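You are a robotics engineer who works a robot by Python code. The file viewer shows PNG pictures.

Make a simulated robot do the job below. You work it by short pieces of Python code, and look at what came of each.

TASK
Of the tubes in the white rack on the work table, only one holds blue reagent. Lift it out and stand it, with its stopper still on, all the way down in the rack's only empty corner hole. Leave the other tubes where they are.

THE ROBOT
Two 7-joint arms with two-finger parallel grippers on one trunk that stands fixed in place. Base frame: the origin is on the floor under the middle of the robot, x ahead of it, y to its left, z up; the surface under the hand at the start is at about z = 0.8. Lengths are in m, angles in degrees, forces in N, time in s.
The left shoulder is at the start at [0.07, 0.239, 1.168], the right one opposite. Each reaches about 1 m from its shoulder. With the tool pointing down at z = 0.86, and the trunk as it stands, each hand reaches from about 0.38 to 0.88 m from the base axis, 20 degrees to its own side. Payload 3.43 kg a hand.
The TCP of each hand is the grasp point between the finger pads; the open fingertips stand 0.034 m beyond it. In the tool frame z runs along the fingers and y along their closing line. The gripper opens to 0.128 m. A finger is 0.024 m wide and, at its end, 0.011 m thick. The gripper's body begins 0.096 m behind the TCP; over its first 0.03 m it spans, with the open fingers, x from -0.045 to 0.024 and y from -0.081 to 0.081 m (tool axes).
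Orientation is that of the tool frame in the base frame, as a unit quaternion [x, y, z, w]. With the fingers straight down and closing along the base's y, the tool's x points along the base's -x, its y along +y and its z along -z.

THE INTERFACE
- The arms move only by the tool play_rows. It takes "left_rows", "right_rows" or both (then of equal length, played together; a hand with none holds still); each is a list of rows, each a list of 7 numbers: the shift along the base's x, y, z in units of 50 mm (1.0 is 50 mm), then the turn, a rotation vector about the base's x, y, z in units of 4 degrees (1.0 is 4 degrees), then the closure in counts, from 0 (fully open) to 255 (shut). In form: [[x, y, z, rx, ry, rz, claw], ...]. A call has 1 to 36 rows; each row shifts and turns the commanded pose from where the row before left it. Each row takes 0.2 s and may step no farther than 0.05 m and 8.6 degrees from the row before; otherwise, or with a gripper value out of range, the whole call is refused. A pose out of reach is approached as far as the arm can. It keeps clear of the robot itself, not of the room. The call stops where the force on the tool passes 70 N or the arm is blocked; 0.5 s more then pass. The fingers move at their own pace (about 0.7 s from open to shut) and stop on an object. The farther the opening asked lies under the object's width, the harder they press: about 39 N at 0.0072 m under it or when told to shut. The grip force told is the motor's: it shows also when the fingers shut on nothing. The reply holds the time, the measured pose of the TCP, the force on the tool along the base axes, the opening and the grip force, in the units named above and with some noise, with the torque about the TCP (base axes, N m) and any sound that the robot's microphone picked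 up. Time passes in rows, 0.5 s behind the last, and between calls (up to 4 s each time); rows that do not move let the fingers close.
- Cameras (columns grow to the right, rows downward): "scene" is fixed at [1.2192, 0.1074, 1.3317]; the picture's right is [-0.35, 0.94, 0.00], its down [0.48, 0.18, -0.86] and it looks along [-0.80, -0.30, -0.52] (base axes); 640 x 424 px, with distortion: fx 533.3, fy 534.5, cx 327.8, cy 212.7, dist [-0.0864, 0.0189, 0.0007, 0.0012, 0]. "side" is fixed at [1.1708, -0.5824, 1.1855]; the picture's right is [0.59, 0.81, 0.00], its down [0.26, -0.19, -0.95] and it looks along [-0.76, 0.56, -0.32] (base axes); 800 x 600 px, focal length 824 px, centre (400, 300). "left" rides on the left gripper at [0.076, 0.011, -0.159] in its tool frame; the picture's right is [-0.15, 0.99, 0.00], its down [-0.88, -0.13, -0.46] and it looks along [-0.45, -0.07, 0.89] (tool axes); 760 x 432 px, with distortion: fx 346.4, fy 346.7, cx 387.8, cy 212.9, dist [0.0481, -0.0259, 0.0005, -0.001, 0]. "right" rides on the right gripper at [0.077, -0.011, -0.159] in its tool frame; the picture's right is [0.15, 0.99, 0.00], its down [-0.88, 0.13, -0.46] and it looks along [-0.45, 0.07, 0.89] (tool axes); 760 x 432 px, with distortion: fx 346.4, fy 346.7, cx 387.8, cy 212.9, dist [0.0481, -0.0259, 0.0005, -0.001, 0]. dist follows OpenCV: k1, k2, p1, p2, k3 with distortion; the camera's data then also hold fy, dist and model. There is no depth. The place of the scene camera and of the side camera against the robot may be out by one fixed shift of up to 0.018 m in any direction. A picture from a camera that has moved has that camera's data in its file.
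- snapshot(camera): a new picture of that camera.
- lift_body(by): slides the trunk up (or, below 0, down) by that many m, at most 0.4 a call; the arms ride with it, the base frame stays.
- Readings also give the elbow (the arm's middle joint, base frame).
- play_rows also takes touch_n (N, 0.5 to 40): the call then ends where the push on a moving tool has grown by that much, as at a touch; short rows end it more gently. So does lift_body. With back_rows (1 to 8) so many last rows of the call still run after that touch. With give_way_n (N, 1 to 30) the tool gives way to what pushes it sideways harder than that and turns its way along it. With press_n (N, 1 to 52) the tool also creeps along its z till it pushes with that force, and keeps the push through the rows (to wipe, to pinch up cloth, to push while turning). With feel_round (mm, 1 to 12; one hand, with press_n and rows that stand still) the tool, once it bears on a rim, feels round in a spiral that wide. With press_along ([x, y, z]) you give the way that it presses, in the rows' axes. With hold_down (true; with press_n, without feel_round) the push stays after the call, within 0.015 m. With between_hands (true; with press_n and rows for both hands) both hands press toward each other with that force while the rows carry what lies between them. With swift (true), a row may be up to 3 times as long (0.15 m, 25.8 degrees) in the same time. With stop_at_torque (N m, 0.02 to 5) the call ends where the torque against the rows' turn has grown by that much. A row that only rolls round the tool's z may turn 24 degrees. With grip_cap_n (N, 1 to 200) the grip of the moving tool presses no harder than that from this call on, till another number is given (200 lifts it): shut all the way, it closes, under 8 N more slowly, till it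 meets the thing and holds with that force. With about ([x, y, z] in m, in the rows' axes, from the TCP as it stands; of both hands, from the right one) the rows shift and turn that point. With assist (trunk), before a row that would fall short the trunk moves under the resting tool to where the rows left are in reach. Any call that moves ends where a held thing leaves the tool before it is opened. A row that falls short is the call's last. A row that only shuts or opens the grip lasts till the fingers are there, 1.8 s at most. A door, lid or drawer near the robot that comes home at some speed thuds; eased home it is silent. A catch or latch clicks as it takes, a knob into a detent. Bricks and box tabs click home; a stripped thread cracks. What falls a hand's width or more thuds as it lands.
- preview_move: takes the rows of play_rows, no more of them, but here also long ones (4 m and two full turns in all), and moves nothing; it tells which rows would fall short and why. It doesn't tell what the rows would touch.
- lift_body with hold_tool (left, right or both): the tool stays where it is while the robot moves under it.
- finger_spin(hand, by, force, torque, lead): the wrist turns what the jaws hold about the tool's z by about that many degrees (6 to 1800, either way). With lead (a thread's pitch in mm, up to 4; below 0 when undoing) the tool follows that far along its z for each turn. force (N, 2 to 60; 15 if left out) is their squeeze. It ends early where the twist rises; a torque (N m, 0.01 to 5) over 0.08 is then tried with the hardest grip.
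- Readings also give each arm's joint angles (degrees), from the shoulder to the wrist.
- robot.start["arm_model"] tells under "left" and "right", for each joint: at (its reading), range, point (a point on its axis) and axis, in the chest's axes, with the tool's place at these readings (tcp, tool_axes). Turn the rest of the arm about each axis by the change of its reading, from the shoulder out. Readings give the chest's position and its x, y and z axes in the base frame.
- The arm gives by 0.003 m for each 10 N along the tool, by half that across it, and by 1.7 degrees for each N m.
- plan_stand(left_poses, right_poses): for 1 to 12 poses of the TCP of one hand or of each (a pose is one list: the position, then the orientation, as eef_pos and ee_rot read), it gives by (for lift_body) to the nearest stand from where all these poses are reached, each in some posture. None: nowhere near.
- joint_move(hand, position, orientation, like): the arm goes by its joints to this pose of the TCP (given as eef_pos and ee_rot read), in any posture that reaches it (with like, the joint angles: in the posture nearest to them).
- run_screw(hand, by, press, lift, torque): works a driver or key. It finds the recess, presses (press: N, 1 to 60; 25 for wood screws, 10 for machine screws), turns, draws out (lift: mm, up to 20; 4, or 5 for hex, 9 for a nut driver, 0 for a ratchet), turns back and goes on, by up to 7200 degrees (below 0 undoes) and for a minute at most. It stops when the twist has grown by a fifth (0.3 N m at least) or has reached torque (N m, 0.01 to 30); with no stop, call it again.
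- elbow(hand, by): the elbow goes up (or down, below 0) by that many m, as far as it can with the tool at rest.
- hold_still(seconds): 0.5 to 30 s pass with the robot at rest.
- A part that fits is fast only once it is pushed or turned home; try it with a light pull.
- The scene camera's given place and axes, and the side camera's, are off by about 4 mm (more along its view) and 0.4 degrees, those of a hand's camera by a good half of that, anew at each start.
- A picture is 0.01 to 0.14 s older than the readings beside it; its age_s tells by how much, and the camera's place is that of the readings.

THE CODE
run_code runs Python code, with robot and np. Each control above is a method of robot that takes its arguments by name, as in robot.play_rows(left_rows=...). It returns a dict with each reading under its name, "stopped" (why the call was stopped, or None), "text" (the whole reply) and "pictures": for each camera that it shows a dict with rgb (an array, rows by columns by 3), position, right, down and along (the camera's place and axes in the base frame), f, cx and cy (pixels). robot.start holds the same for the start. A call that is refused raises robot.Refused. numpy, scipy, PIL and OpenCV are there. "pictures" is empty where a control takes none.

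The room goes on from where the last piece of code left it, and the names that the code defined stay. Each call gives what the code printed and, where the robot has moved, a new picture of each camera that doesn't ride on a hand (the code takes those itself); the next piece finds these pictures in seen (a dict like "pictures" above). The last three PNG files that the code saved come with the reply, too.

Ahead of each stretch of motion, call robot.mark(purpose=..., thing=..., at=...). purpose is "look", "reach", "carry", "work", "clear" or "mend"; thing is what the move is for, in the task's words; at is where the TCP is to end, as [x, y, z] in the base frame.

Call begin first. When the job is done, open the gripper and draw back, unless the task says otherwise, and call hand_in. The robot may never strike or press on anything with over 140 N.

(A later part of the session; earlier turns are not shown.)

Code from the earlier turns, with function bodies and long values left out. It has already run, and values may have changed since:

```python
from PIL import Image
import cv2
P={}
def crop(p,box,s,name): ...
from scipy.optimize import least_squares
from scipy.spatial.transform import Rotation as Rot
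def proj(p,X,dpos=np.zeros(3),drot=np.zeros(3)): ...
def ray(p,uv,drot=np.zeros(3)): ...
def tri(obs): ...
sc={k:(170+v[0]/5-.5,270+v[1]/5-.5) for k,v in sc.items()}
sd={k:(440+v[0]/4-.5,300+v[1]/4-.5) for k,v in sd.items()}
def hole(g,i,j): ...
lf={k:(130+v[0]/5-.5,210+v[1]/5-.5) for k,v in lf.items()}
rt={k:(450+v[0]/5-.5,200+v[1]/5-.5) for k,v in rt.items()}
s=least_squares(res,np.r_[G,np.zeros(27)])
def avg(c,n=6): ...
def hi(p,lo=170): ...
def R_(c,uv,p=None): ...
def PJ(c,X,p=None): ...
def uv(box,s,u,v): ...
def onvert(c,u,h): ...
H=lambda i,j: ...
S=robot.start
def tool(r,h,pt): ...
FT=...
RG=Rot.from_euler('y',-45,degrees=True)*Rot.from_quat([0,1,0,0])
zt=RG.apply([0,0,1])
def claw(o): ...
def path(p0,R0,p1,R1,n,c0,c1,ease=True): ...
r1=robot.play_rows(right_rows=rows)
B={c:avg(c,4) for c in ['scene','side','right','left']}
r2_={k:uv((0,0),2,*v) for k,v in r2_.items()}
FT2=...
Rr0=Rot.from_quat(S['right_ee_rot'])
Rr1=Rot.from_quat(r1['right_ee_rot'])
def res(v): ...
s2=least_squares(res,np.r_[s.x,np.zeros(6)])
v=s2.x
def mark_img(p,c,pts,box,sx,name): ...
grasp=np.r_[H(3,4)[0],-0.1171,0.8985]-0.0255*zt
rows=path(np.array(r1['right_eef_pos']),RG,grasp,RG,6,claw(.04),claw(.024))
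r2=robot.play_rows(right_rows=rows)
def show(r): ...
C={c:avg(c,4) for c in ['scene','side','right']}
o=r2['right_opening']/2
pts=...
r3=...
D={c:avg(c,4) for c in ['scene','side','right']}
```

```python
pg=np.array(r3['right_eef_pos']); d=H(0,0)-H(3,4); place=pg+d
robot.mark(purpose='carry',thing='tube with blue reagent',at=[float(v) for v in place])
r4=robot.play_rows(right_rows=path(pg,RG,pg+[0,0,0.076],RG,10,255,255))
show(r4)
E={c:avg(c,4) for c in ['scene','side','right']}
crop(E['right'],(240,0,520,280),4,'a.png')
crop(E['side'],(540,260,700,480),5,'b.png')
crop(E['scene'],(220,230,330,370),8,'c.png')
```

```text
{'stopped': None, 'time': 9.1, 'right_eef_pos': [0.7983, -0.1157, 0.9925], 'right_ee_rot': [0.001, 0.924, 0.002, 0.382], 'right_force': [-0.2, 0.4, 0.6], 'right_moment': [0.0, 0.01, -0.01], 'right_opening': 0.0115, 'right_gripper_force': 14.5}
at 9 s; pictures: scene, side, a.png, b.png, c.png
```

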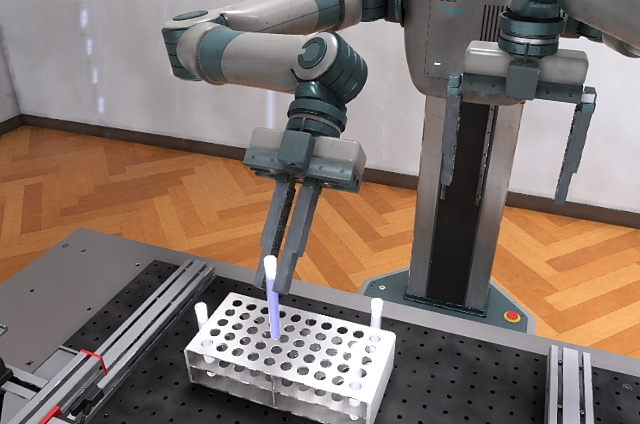

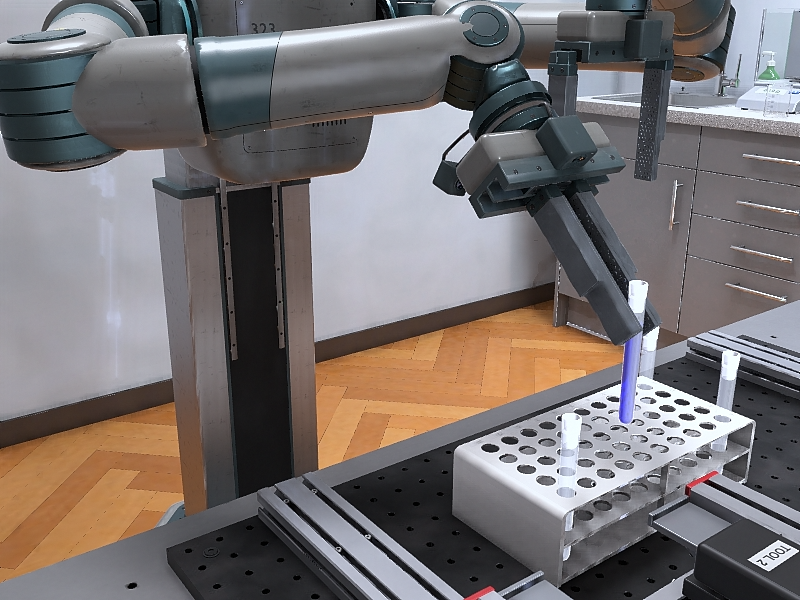

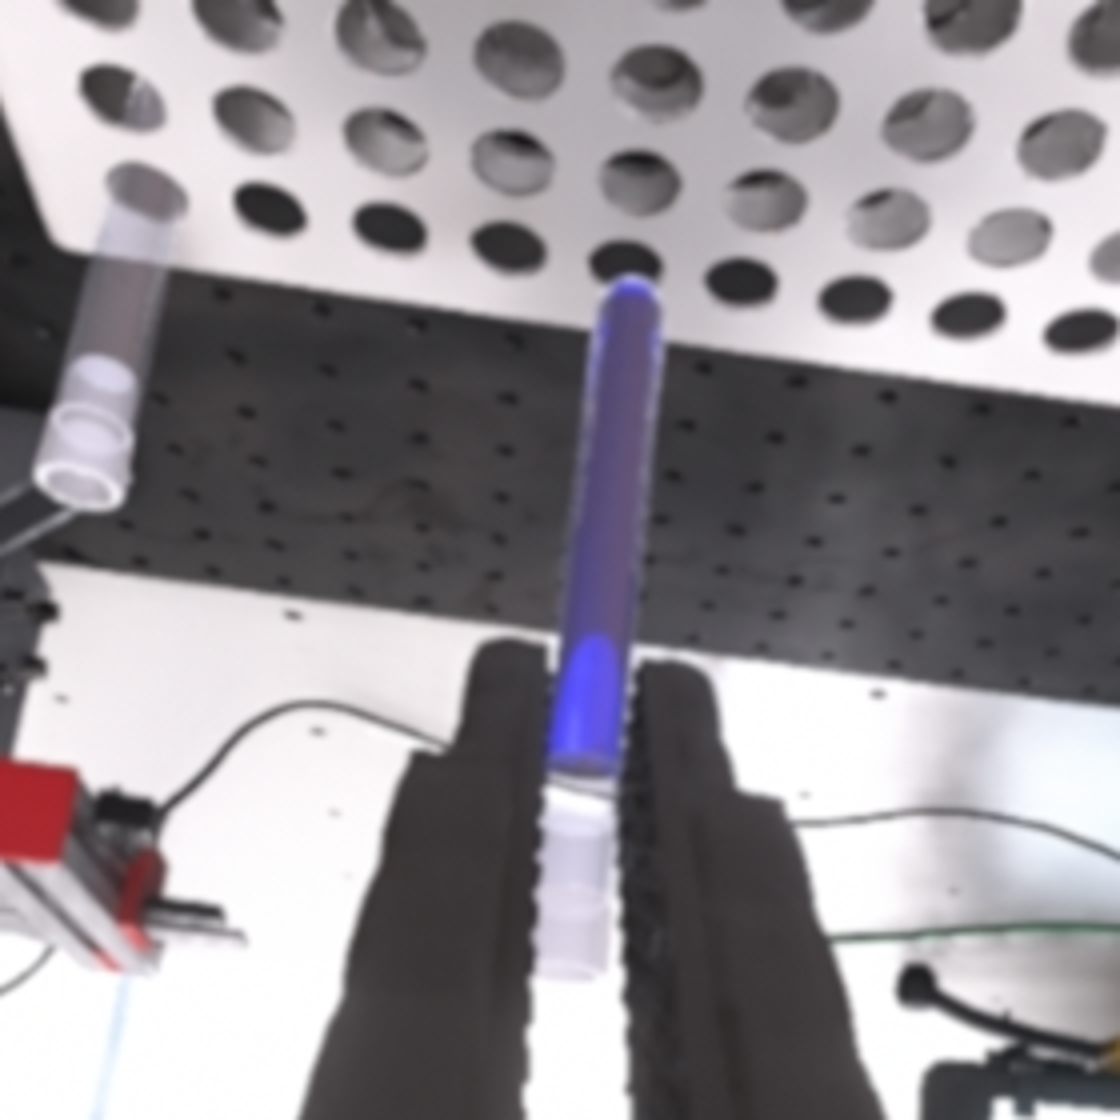

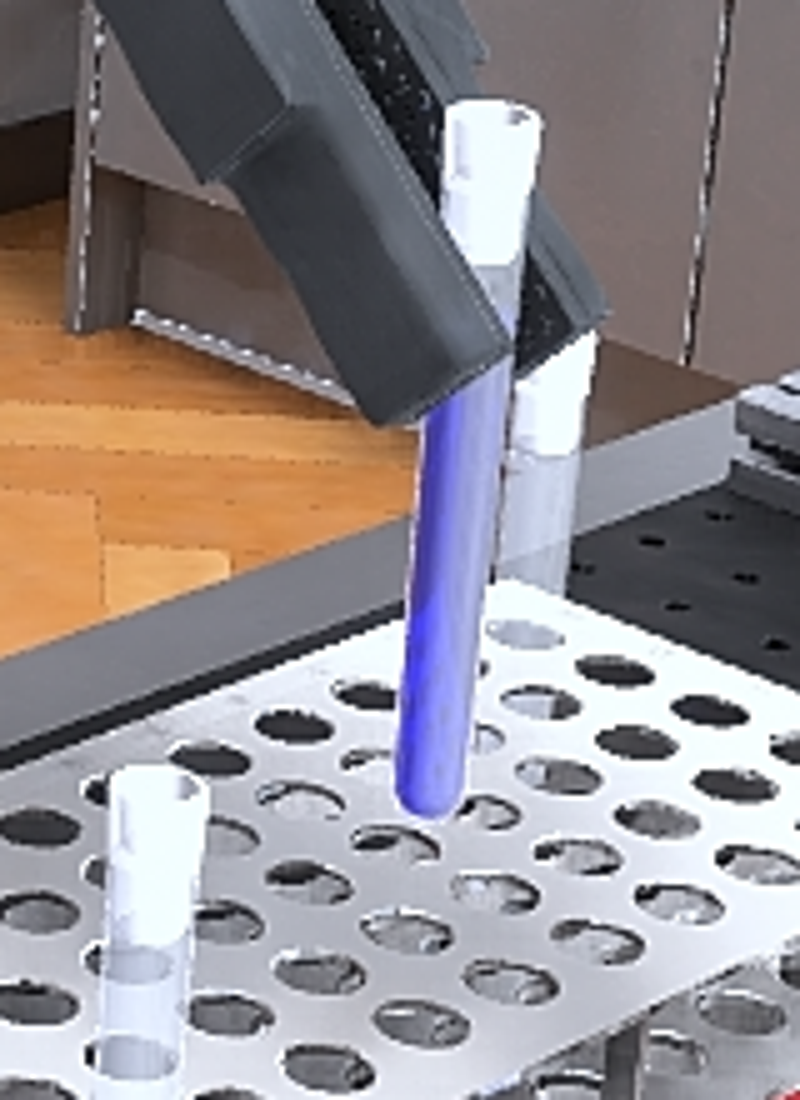

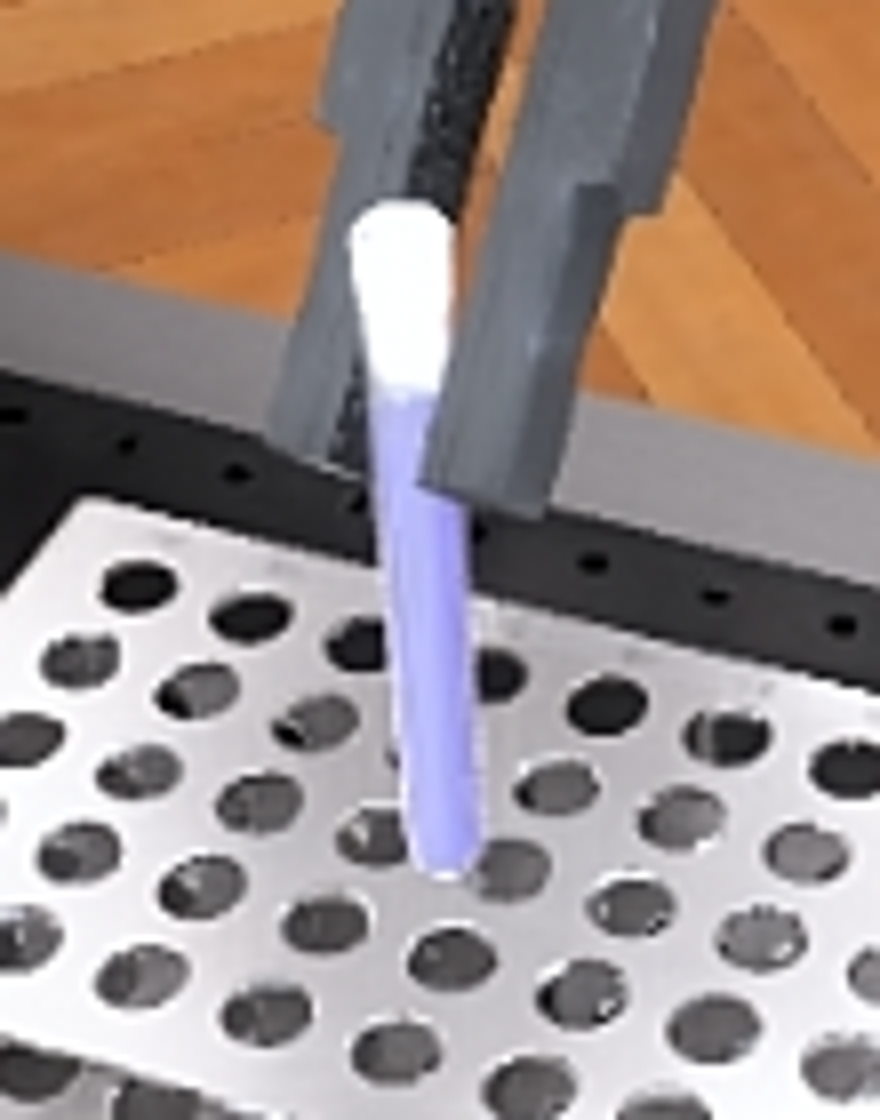

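```python
tip,e=tri([R_('side',uv((540,260),5,430,787)),R_('scene',uv((220,230),8,445,842))]);print(tip,e,tip-H(3,4))
top,e=tri([R_('side',uv((540,260),5,494,113)),R_('scene',uv((220,230),8,402,233))]);print(top,e,top-H(3,4))
print(tri([R_('side',uv((540,260),5,407,932)),R_('scene',uv((220,230),8,452,958))])[0]-H(3,4))
```

```text
[ 0.81662288 -0.11611974  0.89875862] [np.float64(0.00026394709076747134), np.float64(0.0002639470907672905)] [0.00098996 0.00079459 0.02486088]
[ 0.8163027  -0.11644948  1.00699181] [np.float64(0.0003321930280275847), np.float64(0.00033219302802745405)] [0.00066979 0.00046485 0.13309407]
[-0.00012019 -0.00005354 -0.00014512]
at 9 s; pictures: none, as the robot has not moved
```

```python
dv=H(0,0)-tip; dv[:2]+=0.0001
n=9;t=np.linspace(0,1,n+1);sx=t*t*(3-2*t);tz=np.clip((t-.5)/.5,0,1);sz=tz*tz*(3-2*tz)
rows=[[dv[0]*a/.05,dv[1]*a/.05,-0.012*b/.05,0,0,0,255] for a,b in zip(np.diff(sx),np.diff(sz))]
r5=robot.play_rows(right_rows=rows);show(r5)
F={c:avg(c,4) for c in ['scene','side','right']}
crop(F['right'],(330,20,470,160),7,'a.png')
crop(F['side'],(440,270,560,470),6,'b.png')
crop(F['scene'],(195,210,275,320),10,'c.png')
```

```text
{'stopped': None, 'time': 11.2, 'right_eef_pos': [0.7397, -0.2012, 0.9799], 'right_ee_rot': [0.002, 0.924, 0.003, 0.383], 'right_force': [0.1, -0.8, -0.4], 'right_moment': [0.01, 0.02, -0.01], 'right_opening': 0.0115, 'right_gripper_force': 15.1}
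at 11 s; pictures: scene, side, a.png, b.png, c.png
```

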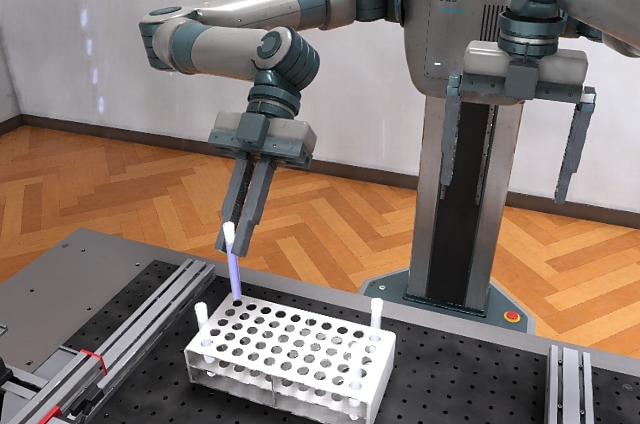

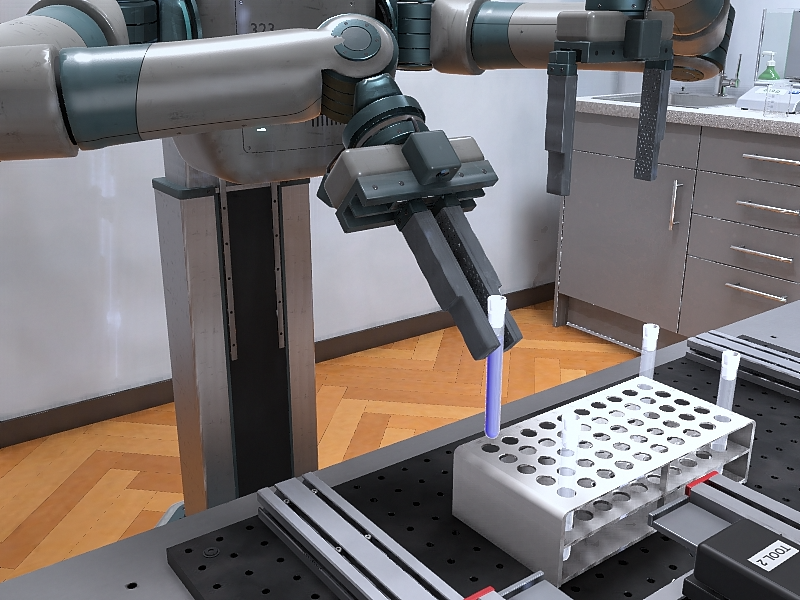

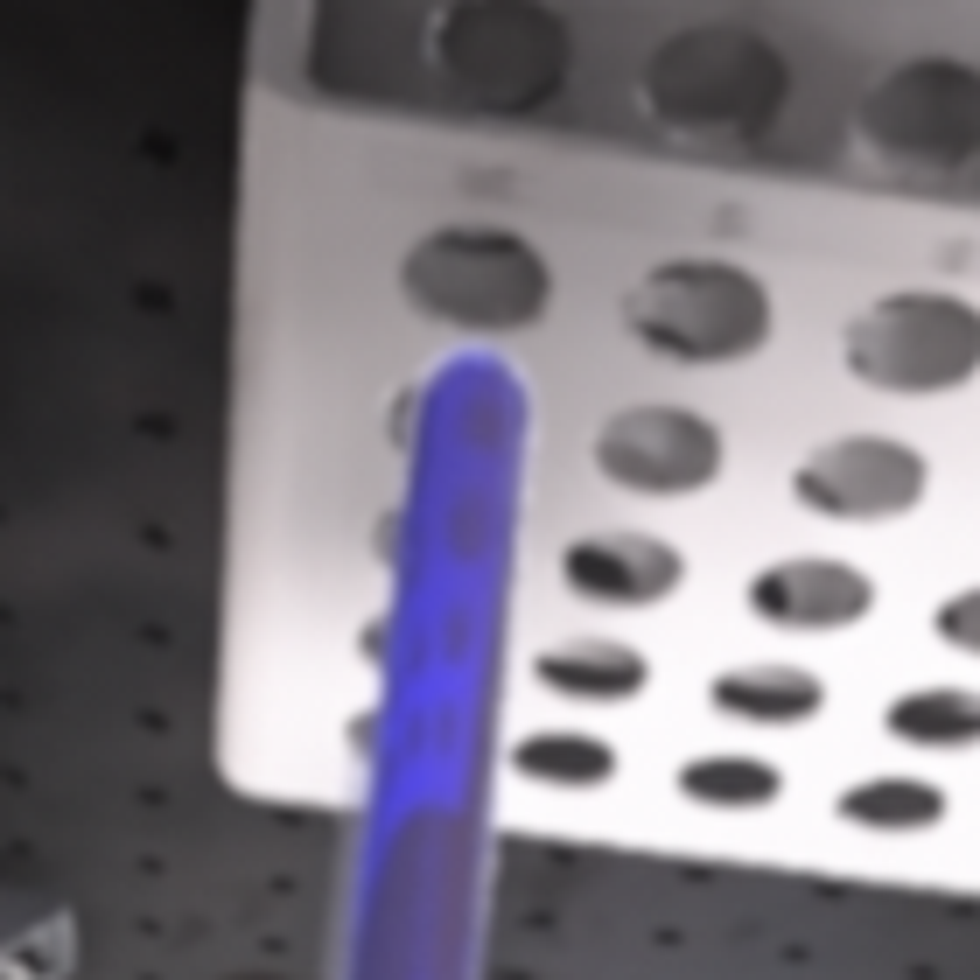

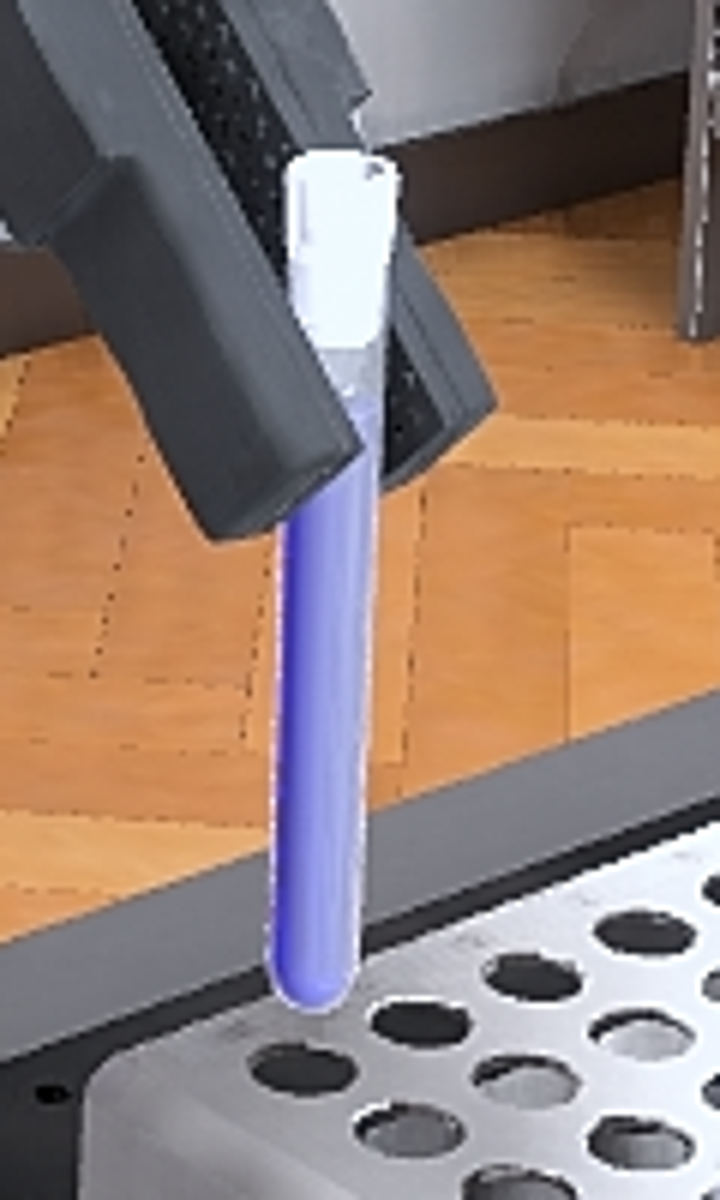

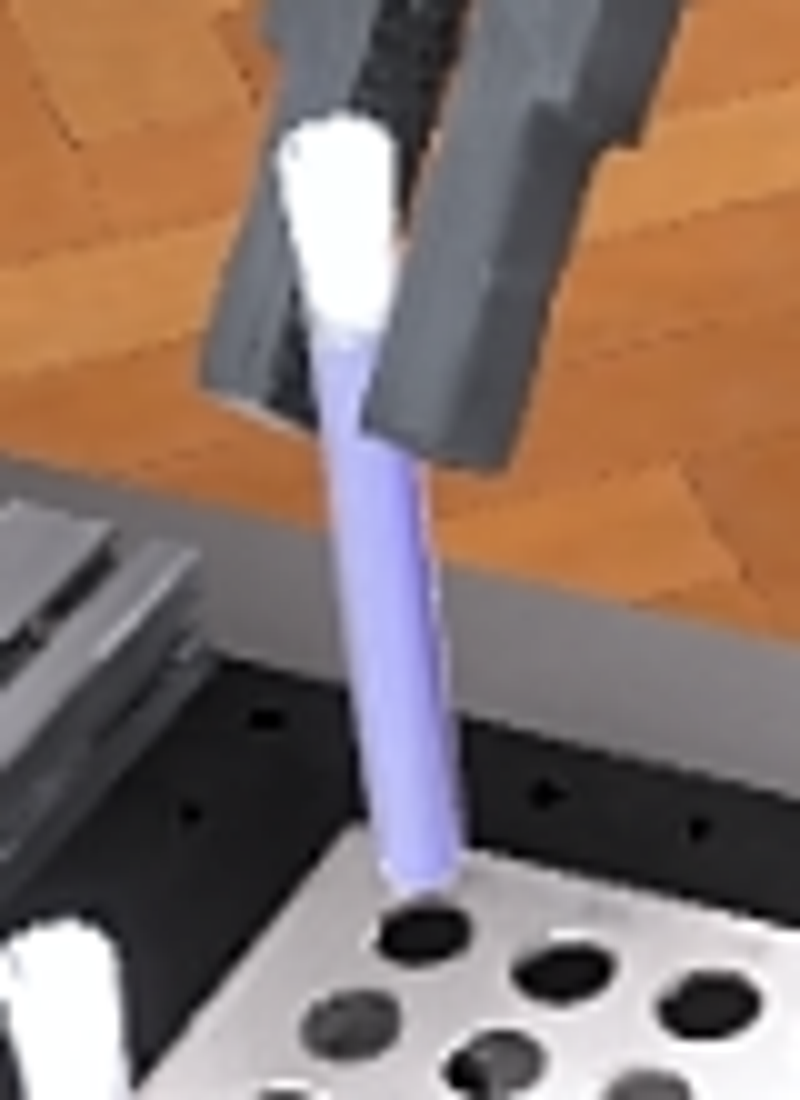

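```python
h0,e=tri([R_('side',uv((440,270),6,304,1069)),R_('scene',uv((195,210),10,424,934))]);print(h0-H(0,0),e)
tip,e=tri([R_('side',uv((440,270),6,313,968)),R_('scene',uv((195,210),10,419,858))]);print(e,tip-h0)
top,e=tri([R_('side',uv((440,270),6,344,167)),R_('scene',uv((195,210),10,336,150))]);print(e,top-h0)
# hand camera check
o_,d_=R_('right',uv((330,20),7,477,279),F['right']); hh=o_+d_*(H(0,0)[2]-o_[2])/d_[2]
o_,d_=R_('right',uv((330,20),7,473,407),F['right']); tt=o_+d_*(tip[2]-o_[2])/d_[2]
print(hh,tt-hh)
```

```text
[ 0.00005433  0.00015079 -0.00023542] [np.float64(9.335650548667695e-05), np.float64(9.335650548659517e-05)]
[np.float64(0.0005261388836795588), np.float64(0.0005261388836795151)] [0.00028129 0.0008925  0.0139565 ]
[np.float64(0.0002890321078851695), np.float64(0.000289032107885492)] [0.0002519  0.00033499 0.12249099]
[ 0.75835456 -0.20200426  0.87389774] [0.00043131 0.00088963 0.01372108]
at 11 s; pictures: none, as the robot has not moved
```

```python
dz=[2,4]+[5]*10+[4,2,1.2,0.8,0.6]
print(sum(dz))
rows=[[0,0,-z/50,0,0,0,255] for z in dz]
for k in (0,1): rows[k][0]=-0.0001/.05; rows[k][1]=-0.00035/.05
r6=robot.play_rows(right_rows=rows,touch_n=3.5);show(r6);print(r6['text'])
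K={c:avg(c,4) for c in ['scene','side','right']}
crop(K['right'],(240,0,760,280),3,'a.png')
crop(K['side'],(440,330,600,530),6,'b.png')
crop(K['scene'],(185,240,285,350),10,'c.png')
```

```text
64.60000000000001
{'stopped': None, 'time': 14.8, 'right_eef_pos': [0.7383, -0.2014, 0.9167], 'right_ee_rot': [0.002, 0.924, 0.003, 0.383], 'right_force': [-0.1, -0.3, 0.3], 'right_moment': [-0.02, 0.0, 0.04], 'right_opening': 0.0115, 'right_gripper_force': 15.4}
time: 14.8
left_eef_pos: [0.5958, 0.1011, 1.0513]
left_ee_rot: [0.0, 1.0, 0.001, -0.001]
left_force: [0.0, -0.2, -0.2]
left_moment: [-0.01, -0.02, 0.06]
left_opening: 0.1281
left_gripper_force: 0.0
left_joint angles: [88.1, 25.0, -67.9, 98.6, 91.4, -111.3, 73.6]
left_elbow: [0.4736, 0.3922, 1.1666]
right_eef_pos: [0.7383, -0.2014, 0.9167]
right_ee_rot: [0.002, 0.924, 0.003, 0.383]
right_force: [-0.1, -0.3, 0.3]
right_moment: [-0.02, 0.0, 0.04]
right_opening: 0.0115
right_gripper_force: 15.4
right_joint angles: [75.8, 41.3, -83.3, 108.5, -143.5, 73.9, -107.3]
right_elbow: [0.404, -0.4984, 1.0914]
right joints allow a turn about the tool's z of: [320.0, -110.0]
trunk travel left (down, up): [-0.648, 0.292]
chest position: [0.0052, -0.0005, 1.1693]
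chest axes: [[1.0, 0.0, -0.0045], [0.0, 1.0, 0.0005], [0.0045, -0.0005, 1.0]]
at 15 s; pictures: scene, side, a.png, b.png, c.png
```

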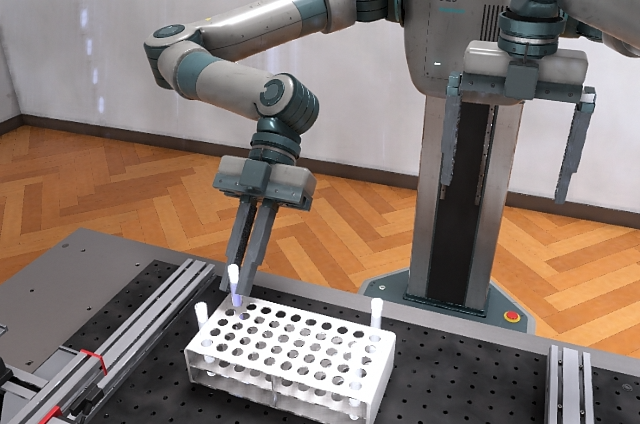

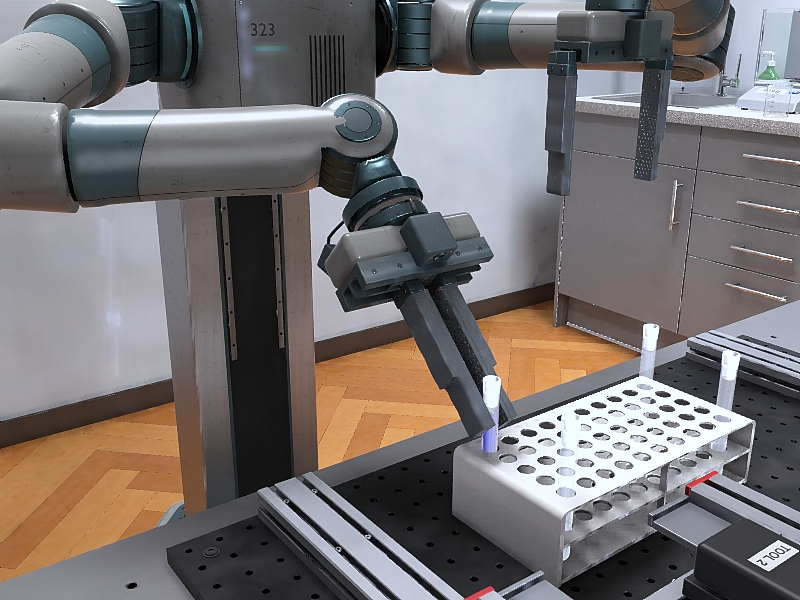

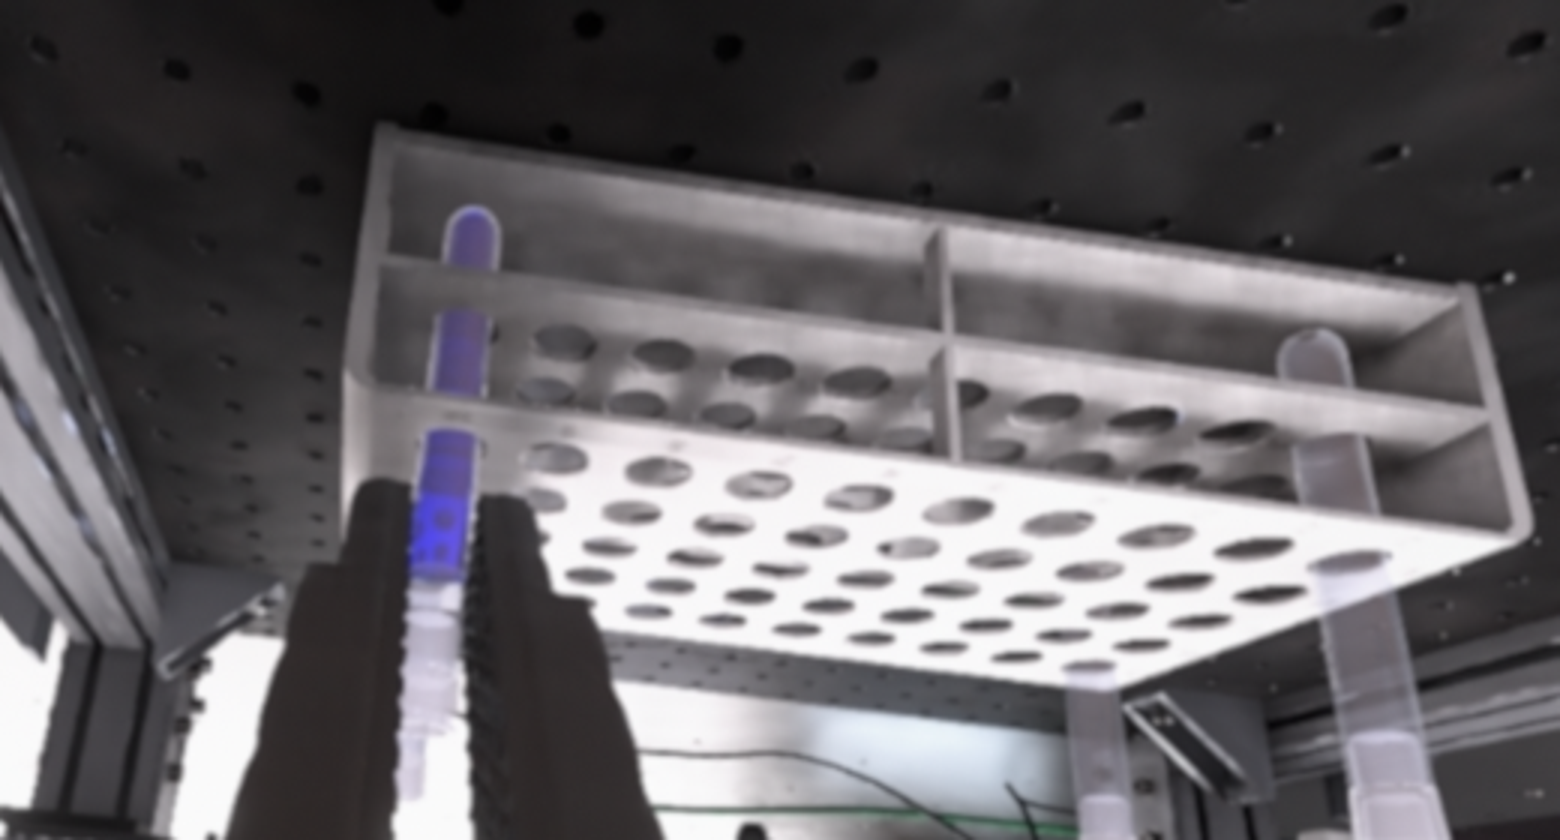

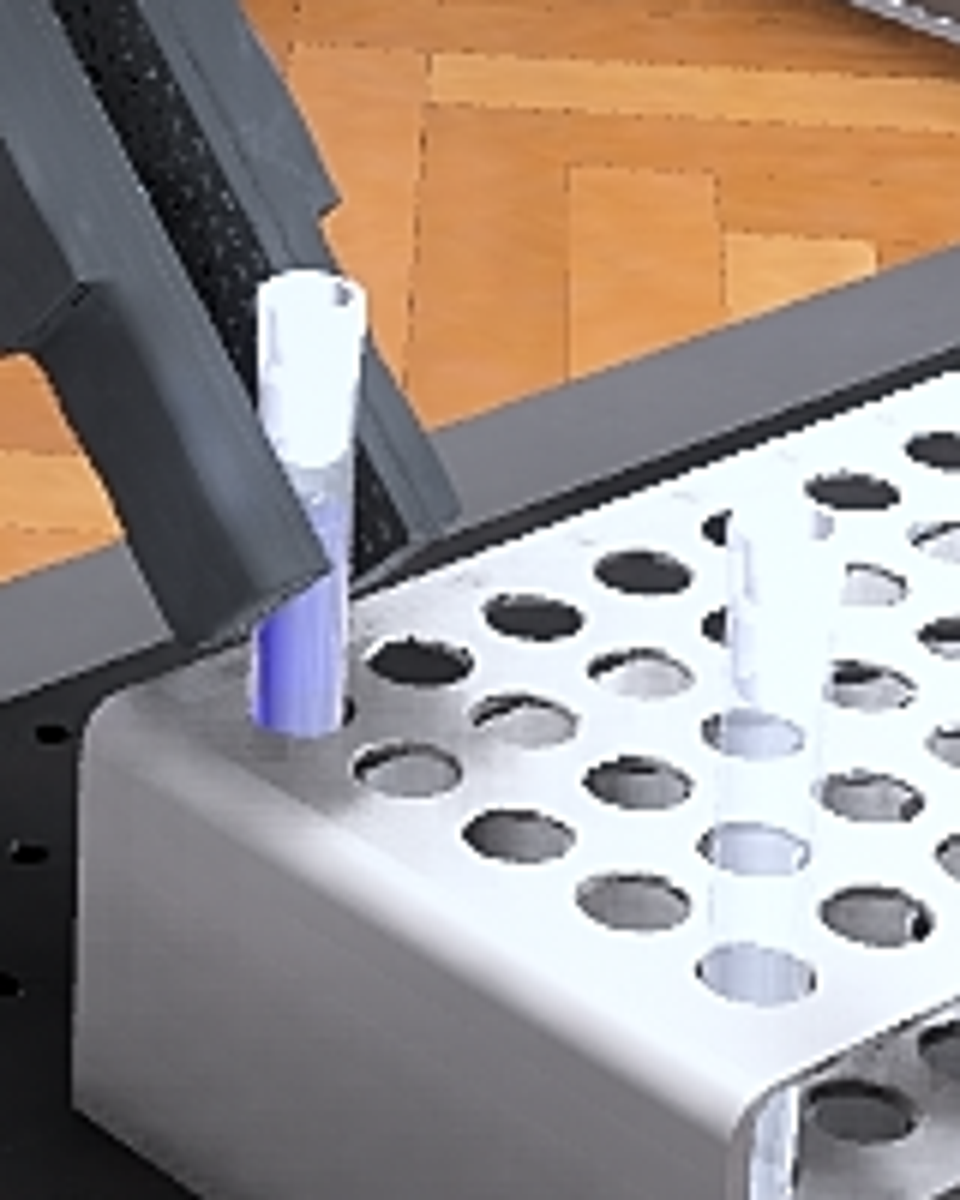

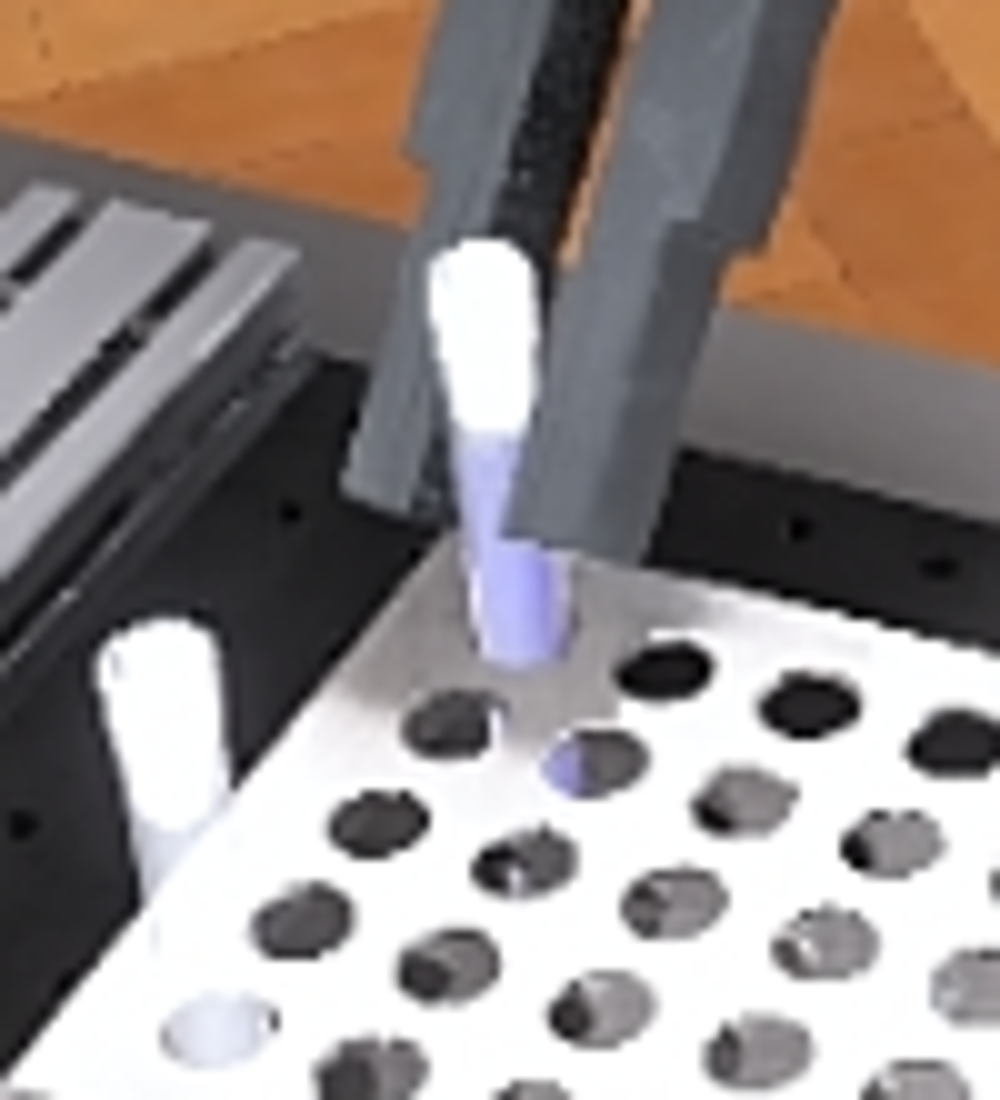

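```python
top,e=tri([R_('side',uv((440,330),6,311,290)),R_('scene',uv((185,240),10,483,272))]);print(e,top-h0)
r7=robot.play_rows(right_rows=[[0.0001/.05,0,-0.0006/.05,0,0,0,255]]*4,touch_n=2.5);show(r7)
```

```text
[np.float64(0.0002529471043754212), np.float64(0.00025294710437549837)] [-0.0011194  -0.00059317  0.05855494]
{'stopped': "stopped in row 4 (right hand): the force on the tool changed by as much as was asked; the commanded pose now lies on the row's line, as far along as the tool got", 'time': 16.2, 'right_eef_pos': [0.7378, -0.2012, 0.9167], 'right_ee_rot': [0.001, 0.923, 0.002, 0.384], 'right_force': [0.1, -0.3, 0.4], 'right_moment': [0.0, -0.01, 0.01], 'right_opening': 0.0115, 'right_gripper_force': 14.8}
at 16 s; pictures: scene, side
```

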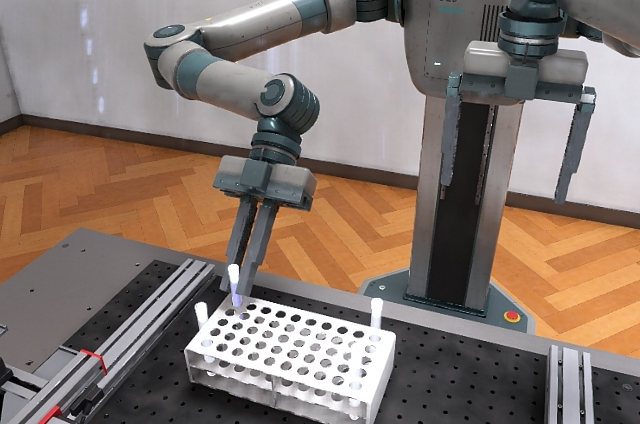

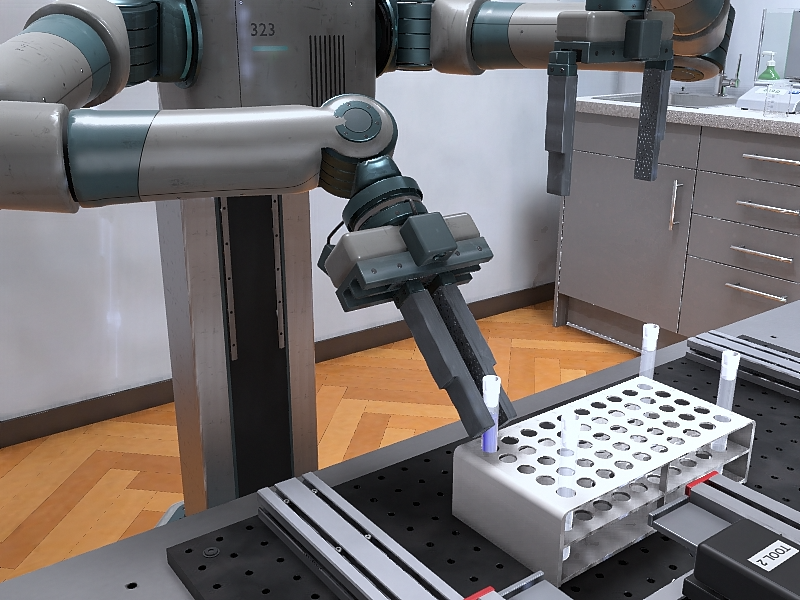

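```python
p7=np.array(r7['right_eef_pos']);end=p7-0.13*zt
robot.mark(purpose='clear',thing='tube with blue reagent',at=[float(v) for v in end])
rows=[[0,0,0,0,0,0,claw(.04)],[0,0,0,0,0,0,claw(.04)]]+path(p7,RG,end,RG,8,claw(.04),0)
for r in rows: r[6]=max(0.0,float(r[6]))
r8=robot.play_rows(right_rows=rows);show(r8)
L={c:avg(c,4) for c in ['scene','side','right']}
crop(L['right'],(280,0,680,220),3,'a.png')
crop(L['side'],(440,300,780,600),4,'b.png')
crop(L['scene'],(170,250,420,424),5,'c.png')
```

```text
{'stopped': None, 'time': 19.0, 'right_eef_pos': [0.6486, -0.2009, 1.0074], 'right_ee_rot': [0.001, 0.923, 0.002, 0.385], 'right_force': [0.2, -0.1, -0.6], 'right_moment': [0.02, -0.01, 0.01], 'right_opening': 0.1275, 'right_gripper_force': 0.1}
at 19 s; pictures: scene, side, a.png, b.png, c.png
```

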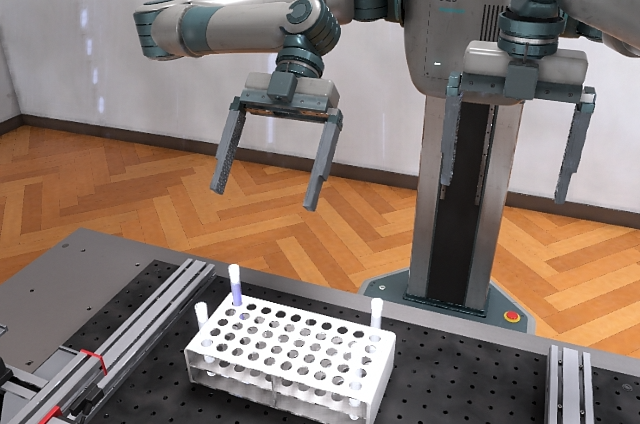

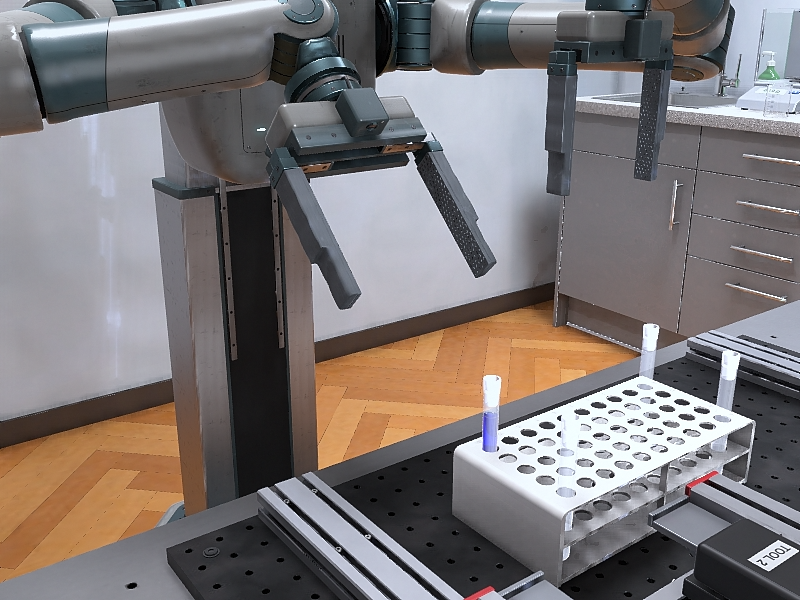

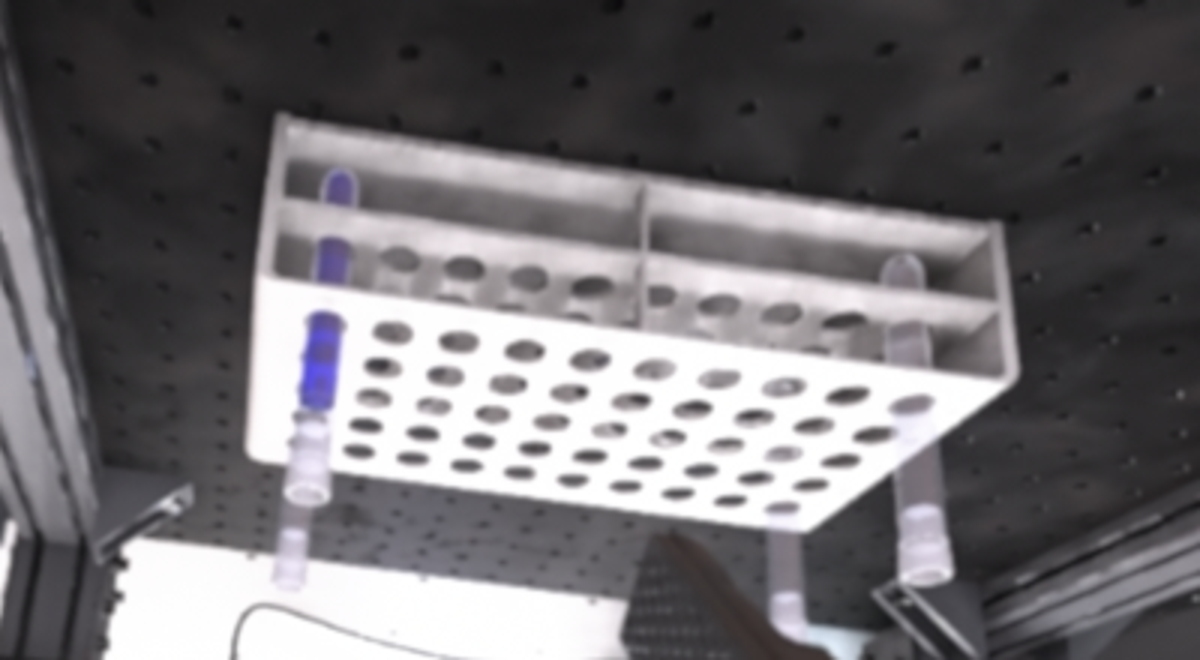

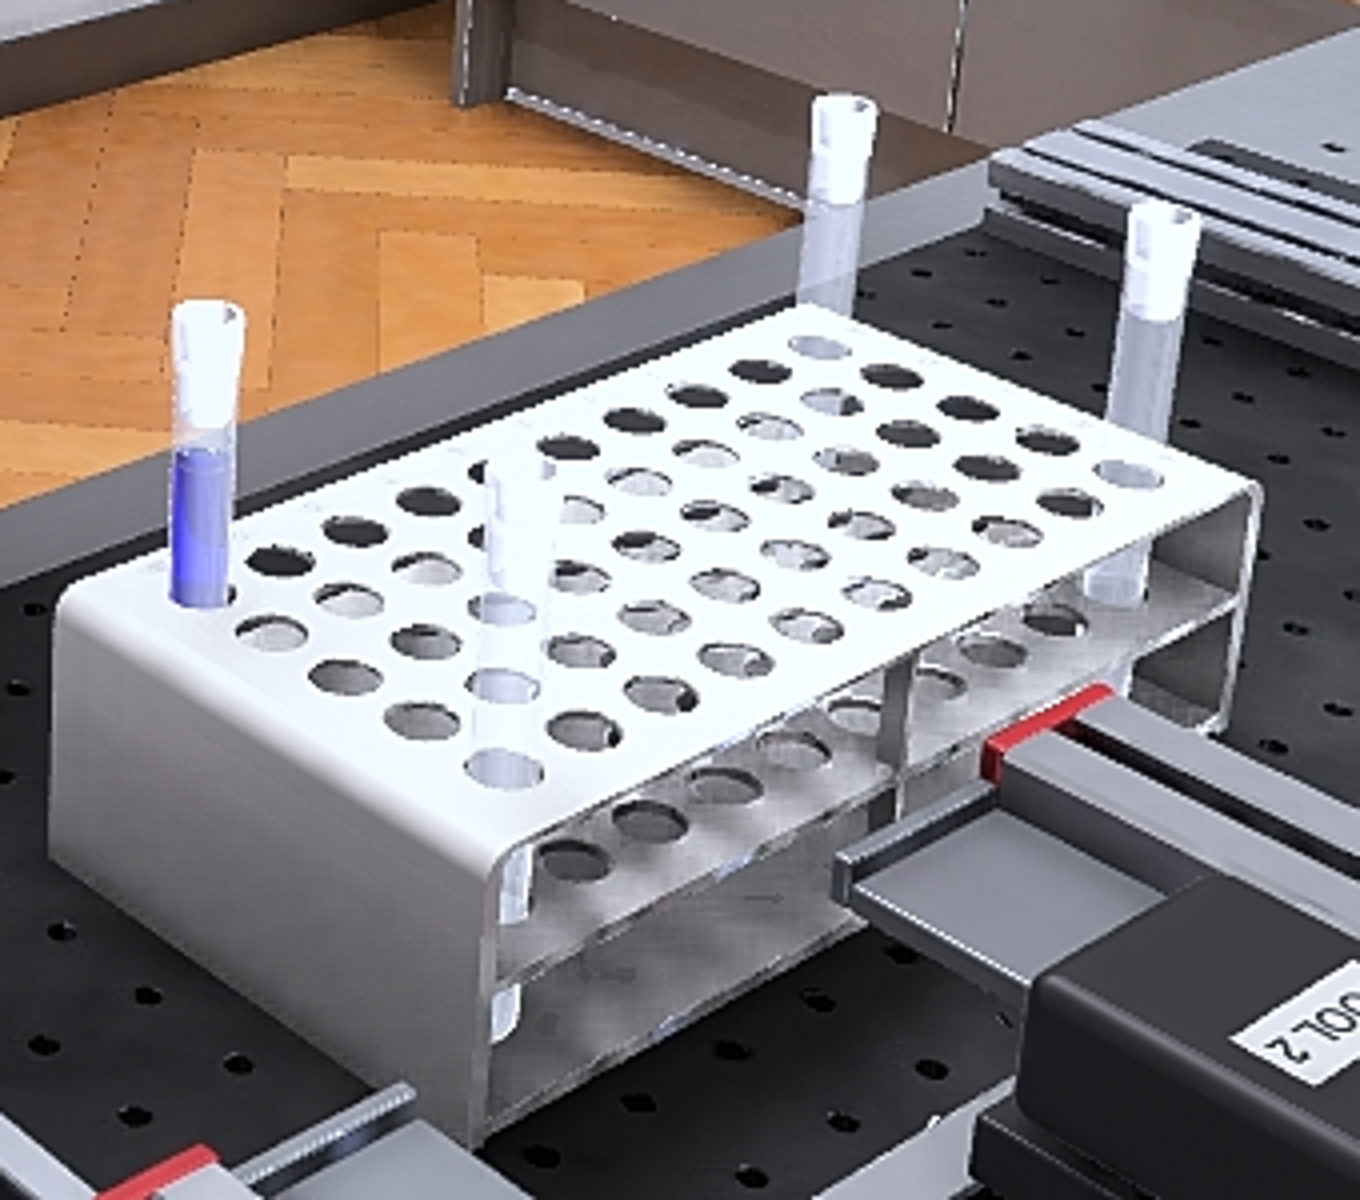

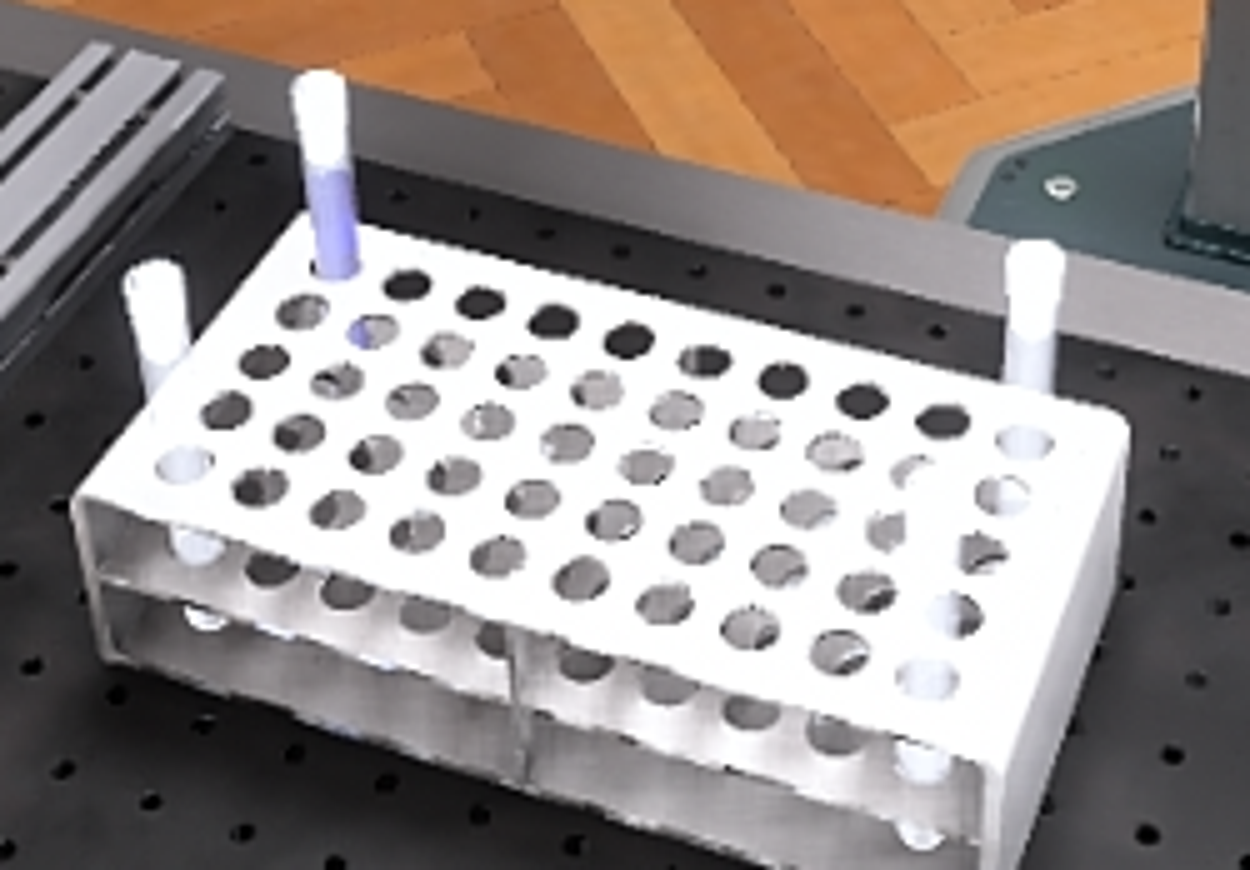

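Request:
hand_in()

```text
Handed in.
```

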